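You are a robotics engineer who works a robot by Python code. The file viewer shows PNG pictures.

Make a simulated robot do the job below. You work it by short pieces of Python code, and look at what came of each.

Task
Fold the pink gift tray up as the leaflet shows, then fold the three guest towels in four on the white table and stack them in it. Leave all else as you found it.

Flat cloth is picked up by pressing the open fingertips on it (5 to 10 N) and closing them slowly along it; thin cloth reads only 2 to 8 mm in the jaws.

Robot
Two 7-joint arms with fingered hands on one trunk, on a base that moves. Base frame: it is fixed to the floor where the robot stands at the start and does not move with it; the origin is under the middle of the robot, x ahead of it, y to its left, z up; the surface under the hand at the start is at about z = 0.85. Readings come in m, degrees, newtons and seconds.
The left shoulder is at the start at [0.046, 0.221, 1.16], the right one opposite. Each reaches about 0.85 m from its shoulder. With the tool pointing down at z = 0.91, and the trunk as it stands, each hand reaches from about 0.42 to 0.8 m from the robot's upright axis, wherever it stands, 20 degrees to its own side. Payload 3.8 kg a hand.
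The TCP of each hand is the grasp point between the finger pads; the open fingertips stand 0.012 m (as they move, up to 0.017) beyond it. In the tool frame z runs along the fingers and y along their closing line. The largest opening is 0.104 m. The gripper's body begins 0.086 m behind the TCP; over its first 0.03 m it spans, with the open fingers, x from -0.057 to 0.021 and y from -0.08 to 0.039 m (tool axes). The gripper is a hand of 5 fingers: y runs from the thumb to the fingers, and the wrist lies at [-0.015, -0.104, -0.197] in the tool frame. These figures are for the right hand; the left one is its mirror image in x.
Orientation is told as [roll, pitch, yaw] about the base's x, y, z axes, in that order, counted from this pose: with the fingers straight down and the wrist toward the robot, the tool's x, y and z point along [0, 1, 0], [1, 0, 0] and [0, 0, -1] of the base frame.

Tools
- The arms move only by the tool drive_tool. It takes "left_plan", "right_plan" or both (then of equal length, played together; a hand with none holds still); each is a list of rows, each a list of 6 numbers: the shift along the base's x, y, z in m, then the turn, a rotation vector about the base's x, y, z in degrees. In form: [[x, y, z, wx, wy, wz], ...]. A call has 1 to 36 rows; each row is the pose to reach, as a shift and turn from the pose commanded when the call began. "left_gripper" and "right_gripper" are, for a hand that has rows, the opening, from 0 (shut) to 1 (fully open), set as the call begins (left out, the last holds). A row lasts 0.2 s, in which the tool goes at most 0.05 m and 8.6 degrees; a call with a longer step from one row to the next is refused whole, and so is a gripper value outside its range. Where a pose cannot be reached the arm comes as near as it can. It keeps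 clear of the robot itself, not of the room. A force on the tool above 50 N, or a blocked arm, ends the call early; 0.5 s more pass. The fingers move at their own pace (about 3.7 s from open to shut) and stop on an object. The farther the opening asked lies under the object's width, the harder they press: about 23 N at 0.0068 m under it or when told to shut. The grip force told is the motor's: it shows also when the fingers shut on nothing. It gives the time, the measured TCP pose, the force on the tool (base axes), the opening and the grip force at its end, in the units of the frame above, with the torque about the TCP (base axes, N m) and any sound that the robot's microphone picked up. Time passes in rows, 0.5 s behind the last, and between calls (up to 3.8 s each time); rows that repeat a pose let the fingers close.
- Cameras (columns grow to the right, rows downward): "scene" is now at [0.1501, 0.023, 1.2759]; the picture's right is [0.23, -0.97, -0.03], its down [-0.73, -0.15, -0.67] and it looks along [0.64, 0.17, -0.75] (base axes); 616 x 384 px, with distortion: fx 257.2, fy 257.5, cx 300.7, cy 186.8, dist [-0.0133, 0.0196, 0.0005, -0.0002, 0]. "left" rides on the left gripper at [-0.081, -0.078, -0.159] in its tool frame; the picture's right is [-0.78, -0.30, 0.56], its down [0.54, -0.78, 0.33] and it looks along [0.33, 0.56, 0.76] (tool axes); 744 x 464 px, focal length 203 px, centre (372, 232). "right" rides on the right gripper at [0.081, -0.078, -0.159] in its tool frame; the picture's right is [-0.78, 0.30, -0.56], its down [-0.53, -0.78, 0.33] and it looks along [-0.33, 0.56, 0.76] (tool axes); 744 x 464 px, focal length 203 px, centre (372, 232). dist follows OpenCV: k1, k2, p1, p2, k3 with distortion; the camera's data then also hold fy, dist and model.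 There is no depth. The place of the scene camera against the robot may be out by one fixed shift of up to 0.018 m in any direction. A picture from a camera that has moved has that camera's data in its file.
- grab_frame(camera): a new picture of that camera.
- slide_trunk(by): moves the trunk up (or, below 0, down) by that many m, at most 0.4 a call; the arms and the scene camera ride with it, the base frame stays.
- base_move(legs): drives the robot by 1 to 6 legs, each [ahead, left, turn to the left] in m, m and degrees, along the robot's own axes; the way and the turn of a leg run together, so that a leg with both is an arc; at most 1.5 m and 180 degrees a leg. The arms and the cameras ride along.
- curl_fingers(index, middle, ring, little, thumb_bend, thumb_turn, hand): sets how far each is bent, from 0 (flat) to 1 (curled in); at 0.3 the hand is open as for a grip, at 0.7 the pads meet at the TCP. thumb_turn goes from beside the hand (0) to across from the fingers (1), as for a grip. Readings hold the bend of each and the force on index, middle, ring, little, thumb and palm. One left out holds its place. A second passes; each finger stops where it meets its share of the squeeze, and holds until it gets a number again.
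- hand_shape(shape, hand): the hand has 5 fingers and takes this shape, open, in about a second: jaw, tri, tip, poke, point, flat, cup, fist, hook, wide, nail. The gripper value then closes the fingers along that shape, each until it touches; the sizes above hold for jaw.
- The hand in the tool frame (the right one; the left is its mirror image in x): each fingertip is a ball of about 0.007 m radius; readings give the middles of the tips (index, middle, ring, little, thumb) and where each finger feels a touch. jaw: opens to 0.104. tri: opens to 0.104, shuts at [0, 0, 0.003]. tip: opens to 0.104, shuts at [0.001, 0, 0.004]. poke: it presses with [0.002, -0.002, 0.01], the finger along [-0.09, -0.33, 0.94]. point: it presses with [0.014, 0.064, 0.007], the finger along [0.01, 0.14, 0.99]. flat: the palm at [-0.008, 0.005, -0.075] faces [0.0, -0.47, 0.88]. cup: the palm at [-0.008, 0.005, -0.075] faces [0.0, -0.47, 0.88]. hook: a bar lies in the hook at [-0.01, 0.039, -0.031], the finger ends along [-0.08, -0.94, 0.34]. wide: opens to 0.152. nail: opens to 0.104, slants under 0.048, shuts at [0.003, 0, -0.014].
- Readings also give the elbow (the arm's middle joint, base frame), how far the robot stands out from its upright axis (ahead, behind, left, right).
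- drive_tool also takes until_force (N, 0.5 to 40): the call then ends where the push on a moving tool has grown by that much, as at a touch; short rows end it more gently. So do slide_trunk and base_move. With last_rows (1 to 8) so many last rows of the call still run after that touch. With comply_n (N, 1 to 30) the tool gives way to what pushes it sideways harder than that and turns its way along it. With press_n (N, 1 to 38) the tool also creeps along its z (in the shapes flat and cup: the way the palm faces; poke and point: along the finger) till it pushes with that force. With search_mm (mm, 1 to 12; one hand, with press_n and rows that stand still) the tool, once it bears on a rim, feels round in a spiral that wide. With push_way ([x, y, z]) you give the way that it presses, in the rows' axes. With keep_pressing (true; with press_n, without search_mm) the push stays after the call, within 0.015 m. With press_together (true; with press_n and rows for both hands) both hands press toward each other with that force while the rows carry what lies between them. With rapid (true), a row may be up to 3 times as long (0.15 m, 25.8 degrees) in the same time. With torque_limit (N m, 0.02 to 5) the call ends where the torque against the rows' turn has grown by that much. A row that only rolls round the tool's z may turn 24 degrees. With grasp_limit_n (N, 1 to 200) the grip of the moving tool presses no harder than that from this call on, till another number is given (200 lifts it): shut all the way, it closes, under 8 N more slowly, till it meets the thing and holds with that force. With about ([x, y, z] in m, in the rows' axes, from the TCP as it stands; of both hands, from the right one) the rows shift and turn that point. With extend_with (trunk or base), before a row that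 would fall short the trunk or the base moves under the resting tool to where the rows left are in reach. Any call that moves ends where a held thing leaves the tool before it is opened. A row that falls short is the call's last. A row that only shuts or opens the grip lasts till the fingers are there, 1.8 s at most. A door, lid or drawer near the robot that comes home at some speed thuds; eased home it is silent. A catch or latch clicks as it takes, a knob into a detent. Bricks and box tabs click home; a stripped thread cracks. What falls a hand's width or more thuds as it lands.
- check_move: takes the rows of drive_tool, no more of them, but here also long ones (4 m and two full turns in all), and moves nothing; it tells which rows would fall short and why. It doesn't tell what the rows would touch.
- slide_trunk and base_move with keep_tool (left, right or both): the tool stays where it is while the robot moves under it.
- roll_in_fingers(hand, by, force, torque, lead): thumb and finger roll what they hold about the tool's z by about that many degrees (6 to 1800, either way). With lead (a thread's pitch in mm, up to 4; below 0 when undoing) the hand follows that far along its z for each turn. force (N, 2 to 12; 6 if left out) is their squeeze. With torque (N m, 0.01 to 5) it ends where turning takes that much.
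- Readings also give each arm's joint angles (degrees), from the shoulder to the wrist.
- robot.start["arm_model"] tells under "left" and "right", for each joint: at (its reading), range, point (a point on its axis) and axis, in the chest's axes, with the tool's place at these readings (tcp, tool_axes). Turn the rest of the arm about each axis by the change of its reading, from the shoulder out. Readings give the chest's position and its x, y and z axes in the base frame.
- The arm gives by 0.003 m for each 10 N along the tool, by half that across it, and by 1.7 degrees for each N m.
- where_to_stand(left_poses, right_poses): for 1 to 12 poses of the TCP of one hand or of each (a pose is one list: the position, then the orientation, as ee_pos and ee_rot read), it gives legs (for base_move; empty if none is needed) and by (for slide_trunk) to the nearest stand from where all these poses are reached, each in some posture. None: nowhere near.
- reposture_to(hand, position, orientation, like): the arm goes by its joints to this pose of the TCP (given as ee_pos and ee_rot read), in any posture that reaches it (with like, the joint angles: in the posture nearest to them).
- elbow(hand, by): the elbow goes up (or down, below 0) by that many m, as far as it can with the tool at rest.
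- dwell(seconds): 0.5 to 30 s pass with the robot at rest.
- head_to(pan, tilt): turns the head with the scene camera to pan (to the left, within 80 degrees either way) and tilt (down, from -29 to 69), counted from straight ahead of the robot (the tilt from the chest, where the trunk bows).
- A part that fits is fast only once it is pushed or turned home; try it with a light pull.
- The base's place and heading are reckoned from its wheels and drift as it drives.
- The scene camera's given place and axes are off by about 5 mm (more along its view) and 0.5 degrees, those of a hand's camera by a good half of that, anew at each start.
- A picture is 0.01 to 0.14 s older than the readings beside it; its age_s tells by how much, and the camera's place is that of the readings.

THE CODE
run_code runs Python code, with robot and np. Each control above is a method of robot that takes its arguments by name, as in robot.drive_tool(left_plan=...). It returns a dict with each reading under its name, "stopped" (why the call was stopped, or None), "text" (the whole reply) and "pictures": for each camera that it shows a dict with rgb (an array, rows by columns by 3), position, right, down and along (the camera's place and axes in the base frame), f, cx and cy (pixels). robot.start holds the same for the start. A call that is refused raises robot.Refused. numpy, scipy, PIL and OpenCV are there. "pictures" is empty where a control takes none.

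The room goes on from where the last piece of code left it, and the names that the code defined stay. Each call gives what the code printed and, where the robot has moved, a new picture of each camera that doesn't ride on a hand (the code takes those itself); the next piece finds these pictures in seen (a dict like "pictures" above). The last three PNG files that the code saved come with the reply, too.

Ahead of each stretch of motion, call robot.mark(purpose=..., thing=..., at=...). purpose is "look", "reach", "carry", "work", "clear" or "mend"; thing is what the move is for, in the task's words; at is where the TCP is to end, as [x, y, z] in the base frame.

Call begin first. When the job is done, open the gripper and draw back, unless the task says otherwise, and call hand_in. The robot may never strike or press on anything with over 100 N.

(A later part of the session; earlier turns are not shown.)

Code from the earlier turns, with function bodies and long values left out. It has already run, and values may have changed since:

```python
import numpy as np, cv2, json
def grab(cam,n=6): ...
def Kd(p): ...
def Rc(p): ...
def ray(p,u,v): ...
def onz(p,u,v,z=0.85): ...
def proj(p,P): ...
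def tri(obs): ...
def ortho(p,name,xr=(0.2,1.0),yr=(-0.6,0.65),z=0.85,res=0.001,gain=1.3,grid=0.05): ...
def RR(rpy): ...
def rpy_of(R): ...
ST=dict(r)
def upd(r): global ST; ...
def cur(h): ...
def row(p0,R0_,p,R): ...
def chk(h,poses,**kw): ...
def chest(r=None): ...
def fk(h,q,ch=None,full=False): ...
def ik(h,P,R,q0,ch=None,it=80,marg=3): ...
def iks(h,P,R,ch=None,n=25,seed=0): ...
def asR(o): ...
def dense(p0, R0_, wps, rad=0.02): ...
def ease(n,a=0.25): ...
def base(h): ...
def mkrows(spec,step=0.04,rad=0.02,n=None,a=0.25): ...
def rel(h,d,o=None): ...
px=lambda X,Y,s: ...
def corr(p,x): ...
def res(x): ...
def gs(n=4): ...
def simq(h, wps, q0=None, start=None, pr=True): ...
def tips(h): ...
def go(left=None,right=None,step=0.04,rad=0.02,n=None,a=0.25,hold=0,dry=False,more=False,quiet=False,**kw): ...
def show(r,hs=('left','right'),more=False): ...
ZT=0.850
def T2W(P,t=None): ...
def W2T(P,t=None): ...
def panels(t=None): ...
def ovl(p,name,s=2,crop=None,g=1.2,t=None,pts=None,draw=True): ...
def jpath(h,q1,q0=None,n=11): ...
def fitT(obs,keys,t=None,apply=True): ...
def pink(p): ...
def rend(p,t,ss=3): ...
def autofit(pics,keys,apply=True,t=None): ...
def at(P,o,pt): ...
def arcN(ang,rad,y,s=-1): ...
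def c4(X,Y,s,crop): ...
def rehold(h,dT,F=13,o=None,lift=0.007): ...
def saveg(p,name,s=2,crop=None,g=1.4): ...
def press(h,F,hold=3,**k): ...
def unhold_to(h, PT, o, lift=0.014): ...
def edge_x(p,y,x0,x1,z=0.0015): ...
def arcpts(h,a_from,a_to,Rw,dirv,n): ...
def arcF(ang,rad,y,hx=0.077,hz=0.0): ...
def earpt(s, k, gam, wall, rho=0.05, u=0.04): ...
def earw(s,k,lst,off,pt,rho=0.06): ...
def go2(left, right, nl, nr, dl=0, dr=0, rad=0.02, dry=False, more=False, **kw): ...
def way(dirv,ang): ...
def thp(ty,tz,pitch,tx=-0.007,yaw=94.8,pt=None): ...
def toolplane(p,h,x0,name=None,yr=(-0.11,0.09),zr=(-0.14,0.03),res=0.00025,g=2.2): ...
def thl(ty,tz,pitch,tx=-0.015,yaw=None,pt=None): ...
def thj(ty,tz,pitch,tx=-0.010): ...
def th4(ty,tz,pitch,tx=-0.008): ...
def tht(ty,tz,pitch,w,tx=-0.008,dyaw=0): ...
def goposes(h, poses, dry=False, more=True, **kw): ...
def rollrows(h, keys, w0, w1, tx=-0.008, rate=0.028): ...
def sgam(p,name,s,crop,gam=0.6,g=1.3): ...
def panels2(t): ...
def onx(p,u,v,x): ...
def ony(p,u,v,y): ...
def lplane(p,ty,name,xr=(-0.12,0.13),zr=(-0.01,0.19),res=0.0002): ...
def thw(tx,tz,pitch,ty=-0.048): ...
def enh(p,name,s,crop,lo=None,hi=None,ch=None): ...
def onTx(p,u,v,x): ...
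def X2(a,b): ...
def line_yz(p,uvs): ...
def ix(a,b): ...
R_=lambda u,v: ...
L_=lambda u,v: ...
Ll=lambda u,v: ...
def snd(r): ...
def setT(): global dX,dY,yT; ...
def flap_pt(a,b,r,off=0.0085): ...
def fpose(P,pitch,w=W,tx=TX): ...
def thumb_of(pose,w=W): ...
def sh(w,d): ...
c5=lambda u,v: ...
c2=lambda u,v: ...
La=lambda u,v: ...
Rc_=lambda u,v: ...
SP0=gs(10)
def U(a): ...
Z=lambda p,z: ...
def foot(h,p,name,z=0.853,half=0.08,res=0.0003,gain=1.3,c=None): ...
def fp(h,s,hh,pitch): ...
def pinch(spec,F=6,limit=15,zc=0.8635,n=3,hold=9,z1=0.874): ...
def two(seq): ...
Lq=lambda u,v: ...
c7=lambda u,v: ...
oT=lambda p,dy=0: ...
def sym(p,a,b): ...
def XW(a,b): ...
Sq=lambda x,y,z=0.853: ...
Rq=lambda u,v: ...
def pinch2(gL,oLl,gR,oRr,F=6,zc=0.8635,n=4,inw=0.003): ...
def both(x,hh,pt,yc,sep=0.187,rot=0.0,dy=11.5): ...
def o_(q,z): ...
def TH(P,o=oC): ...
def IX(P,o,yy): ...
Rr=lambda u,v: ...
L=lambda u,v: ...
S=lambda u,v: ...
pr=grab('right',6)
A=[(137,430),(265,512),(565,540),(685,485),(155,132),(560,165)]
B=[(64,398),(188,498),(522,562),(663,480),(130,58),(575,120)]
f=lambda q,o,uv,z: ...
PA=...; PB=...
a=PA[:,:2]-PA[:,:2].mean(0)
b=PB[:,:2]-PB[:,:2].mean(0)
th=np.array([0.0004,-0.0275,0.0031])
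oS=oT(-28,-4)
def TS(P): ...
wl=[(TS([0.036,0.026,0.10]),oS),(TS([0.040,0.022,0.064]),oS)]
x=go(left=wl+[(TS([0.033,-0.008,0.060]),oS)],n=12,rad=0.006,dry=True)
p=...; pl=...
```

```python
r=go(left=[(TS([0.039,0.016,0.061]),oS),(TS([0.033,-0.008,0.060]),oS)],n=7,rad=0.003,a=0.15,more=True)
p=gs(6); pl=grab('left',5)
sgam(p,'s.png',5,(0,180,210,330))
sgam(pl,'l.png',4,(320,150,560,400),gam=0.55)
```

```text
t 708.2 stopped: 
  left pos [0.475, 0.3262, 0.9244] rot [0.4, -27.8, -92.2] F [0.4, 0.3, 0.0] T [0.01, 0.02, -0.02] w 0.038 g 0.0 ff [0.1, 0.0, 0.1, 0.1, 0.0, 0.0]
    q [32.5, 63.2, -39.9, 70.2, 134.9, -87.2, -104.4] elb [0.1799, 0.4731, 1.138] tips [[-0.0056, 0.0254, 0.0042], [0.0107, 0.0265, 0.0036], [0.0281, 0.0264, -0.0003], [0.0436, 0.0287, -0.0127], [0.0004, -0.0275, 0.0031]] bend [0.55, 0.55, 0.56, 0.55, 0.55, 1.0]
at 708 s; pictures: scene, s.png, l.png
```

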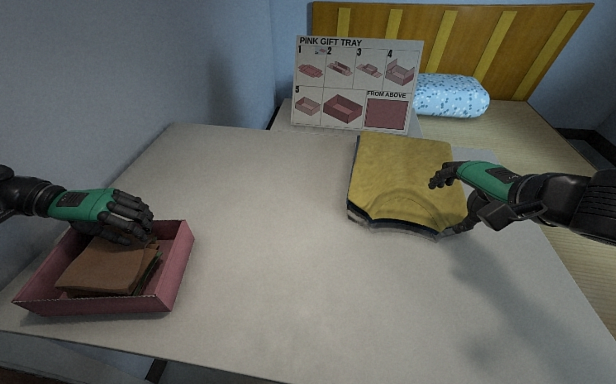

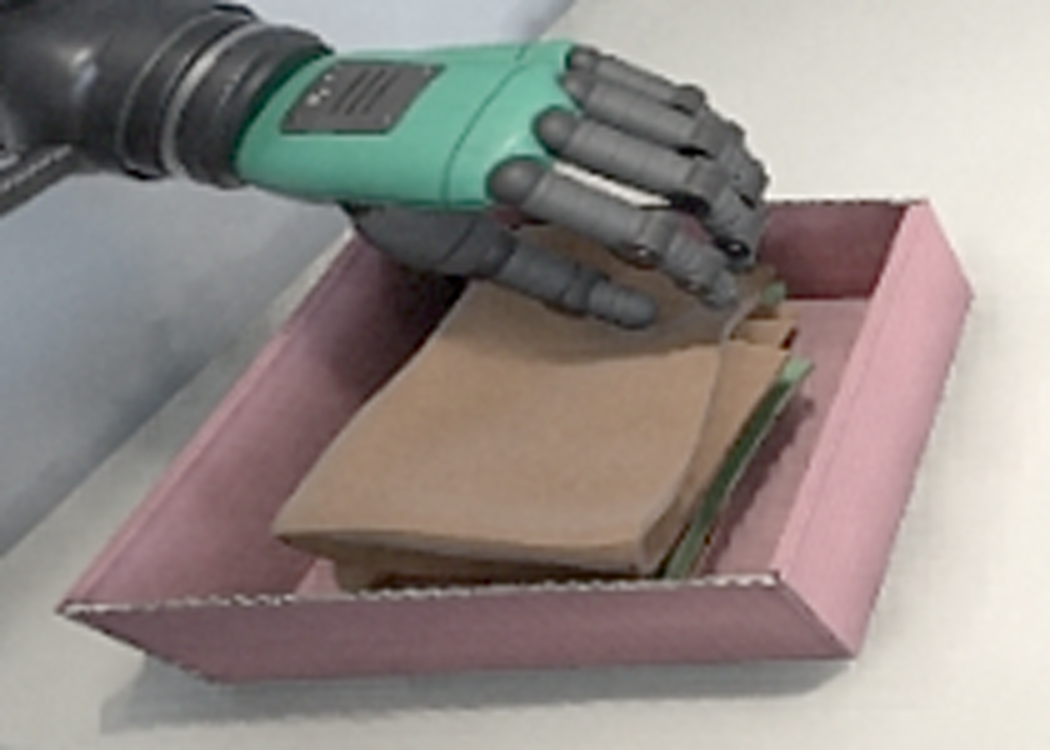

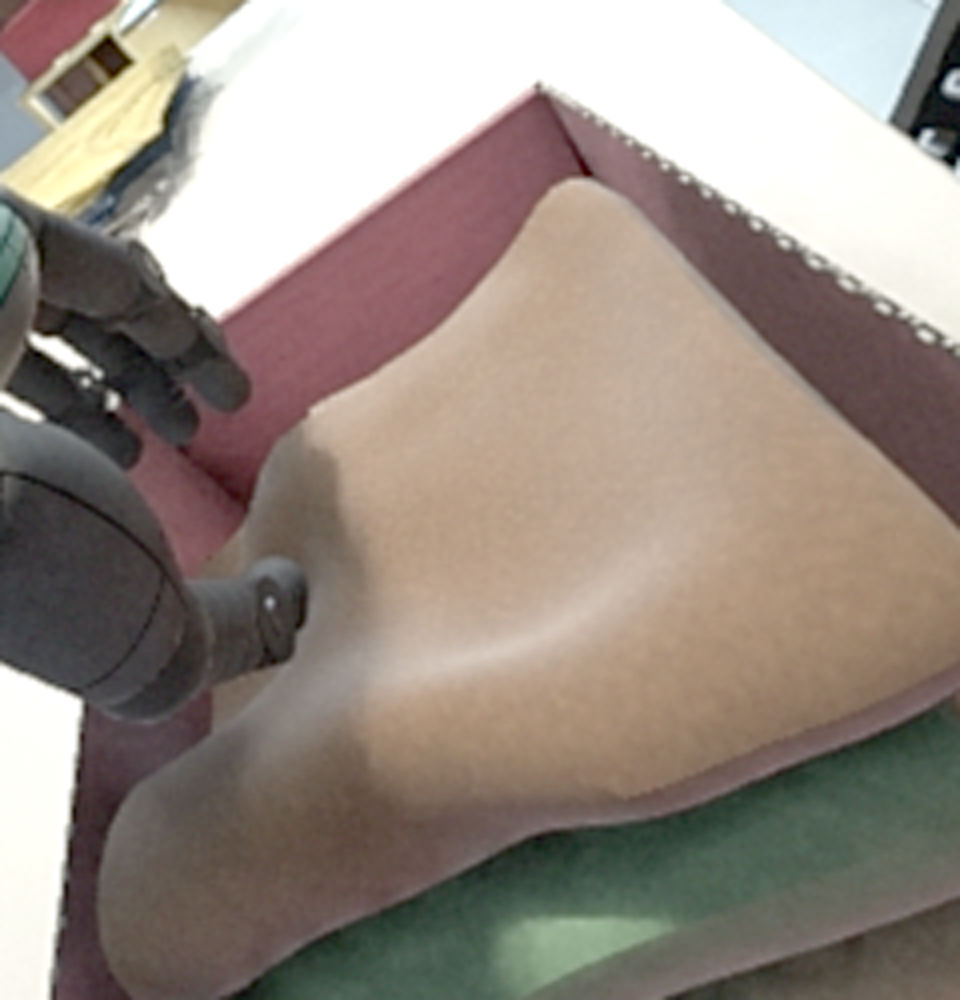

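```python
e=T2W([0.02,0.02,0.20])
robot.mark(purpose="clear",thing="pink gift tray with the towels",at=[float(v) for v in e])
r=go(left=[(TS([0.033,-0.006,0.10]),oS),(e,oT(-10,6))],n=8,rad=0.02,left_gripper=0.7,more=True)
p=gs(10); pl=grab('left',10)
sgam(p,'s.png',5,(0,180,210,330))
sgam(pl,'l.png',4,(340,150,590,420),gam=0.55)
sgam(p,'z.png',16,(125,222,175,272),gam=0.6,g=1.3)
```

```text
t 710.2 stopped: 
  left pos [0.4619, 0.376, 1.0485] rot [0.3, -9.9, -82.3] F [0.2, -0.2, -0.4] T [0.02, 0.01, 0.0] w 0.0731 g 0.0 ff [0.0, 0.0, 0.0, 0.0, 0.0, 0.1]
    q [35.9, 85.6, -35.4, 92.0, 132.7, -79.6, -82.9] elb [0.1281, 0.511, 1.2371] tips [[-0.0059, 0.0429, 0.0037], [0.011, 0.0437, 0.0037], [0.0283, 0.0445, 0.0003], [0.0437, 0.0455, -0.0132], [0.0001, -0.0458, 0.0033]] bend [0.42, 0.42, 0.42, 0.42, 0.42, 0.99]
at 710 s; pictures: scene, s.png, l.png, z.png
```

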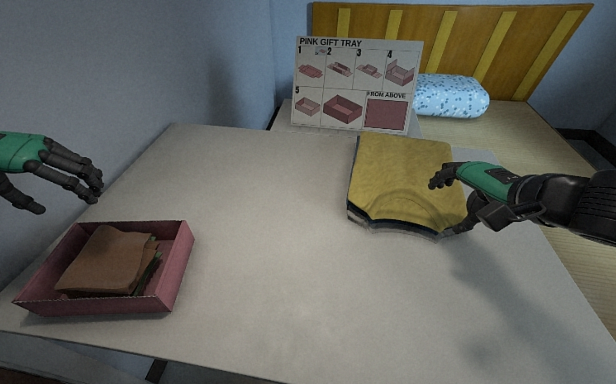

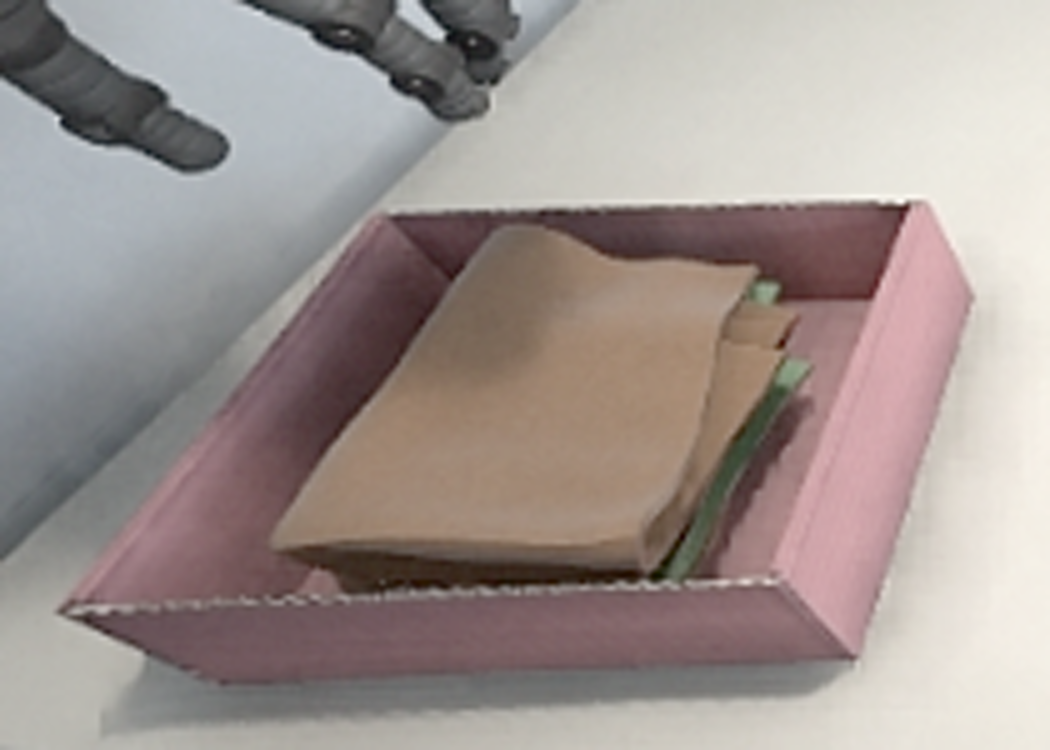

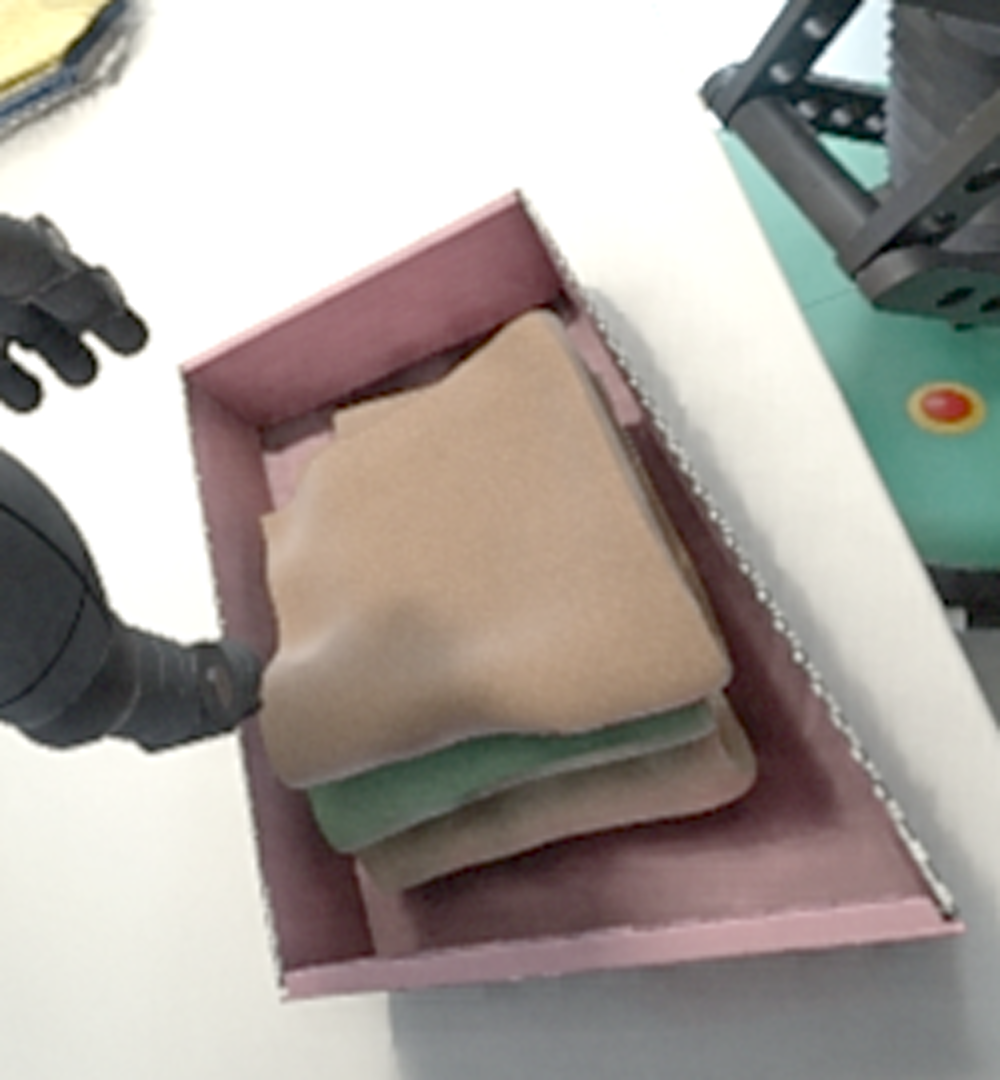

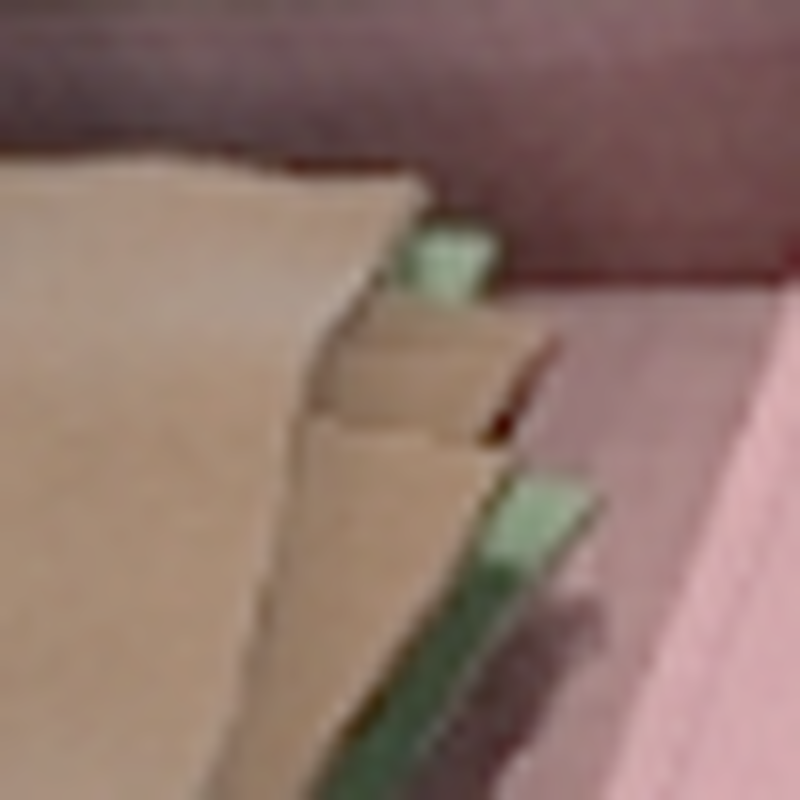

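```python
L=lambda u,v:(pl,(340+(u+0.5)/4-0.5,150+(v+0.5)/4-0.5)); S=lambda u,v:(p,((u+0.5)/5-0.5,180+(v+0.5)/5-0.5))
for nm,a,b in [('top',L(259,516),S(758,265)),('2nd',L(333,413),S(785,352)),('loop',L(540,310),S(645,545)),('vertex',L(730,680),S(272,545)),('farcrease',L(285,775),S(510,230)),
  ('rim NR',L(518,190),S(785,570)),('rim NL',L(962,930),S(55,608)),('rim FR',L(183,370),S(925,200)),('rim FL',L(283,998),S(378,213))]:
    print(nm,X2(a,b))
for h in ('left','right'): print(h,cur(h)[0],ST[h+'_gripper_width'],ST[h+'_contact_force'])
sgam(p,'s.png',2,(0,0,616,384),gam=0.65,g=1.2)
```

```text
top (array([ 0.0619, -0.0384,  0.0493]), np.float64(0.0041))
2nd (array([ 0.0166, -0.0673,  0.051 ]), np.float64(0.0038))
loop (array([-0.0717, -0.0581,  0.0687]), np.float64(0.0047))
vertex (array([-0.0661,  0.0682,  0.0711]), np.float64(0.0032))
farcrease (array([0.0678, 0.0607, 0.0687]), np.float64(0.007))
rim NR (array([-0.0851, -0.111 ,  0.0706]), np.float64(0.0083))
rim NL (array([-0.0821,  0.1229,  0.0707]), np.float64(0.0005))
rim FR (array([ 0.0752, -0.1129,  0.0704]), np.float64(0.009))
rim FL (array([0.0785, 0.1171, 0.0735]), np.float64(0.0018))
left [0.4619 0.376  1.0485] 0.0731 [0.2, -0.2, -0.4]
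right [ 0.4995 -0.2794  1.0001] 0.0754 [-0.5, 0.3, -0.2]
at 710 s; pictures: s.png
```

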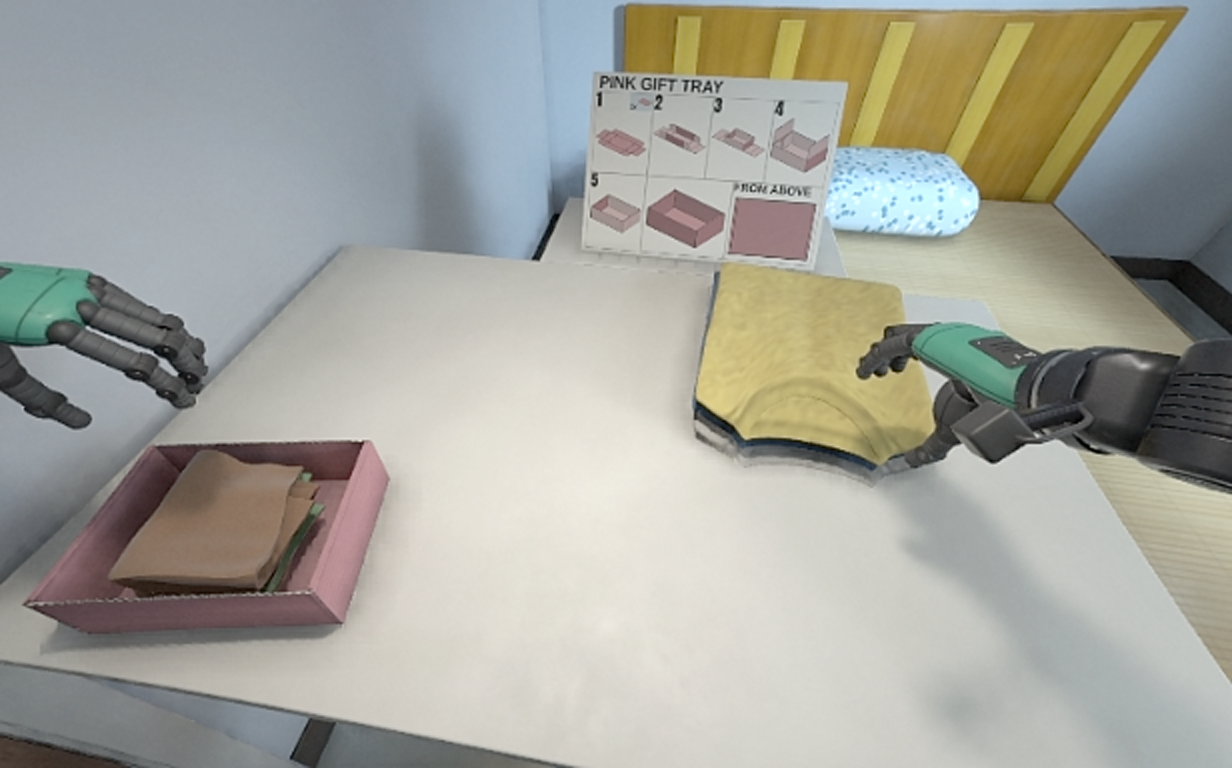

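Request:
hand_in()

```text
Handed in.
```

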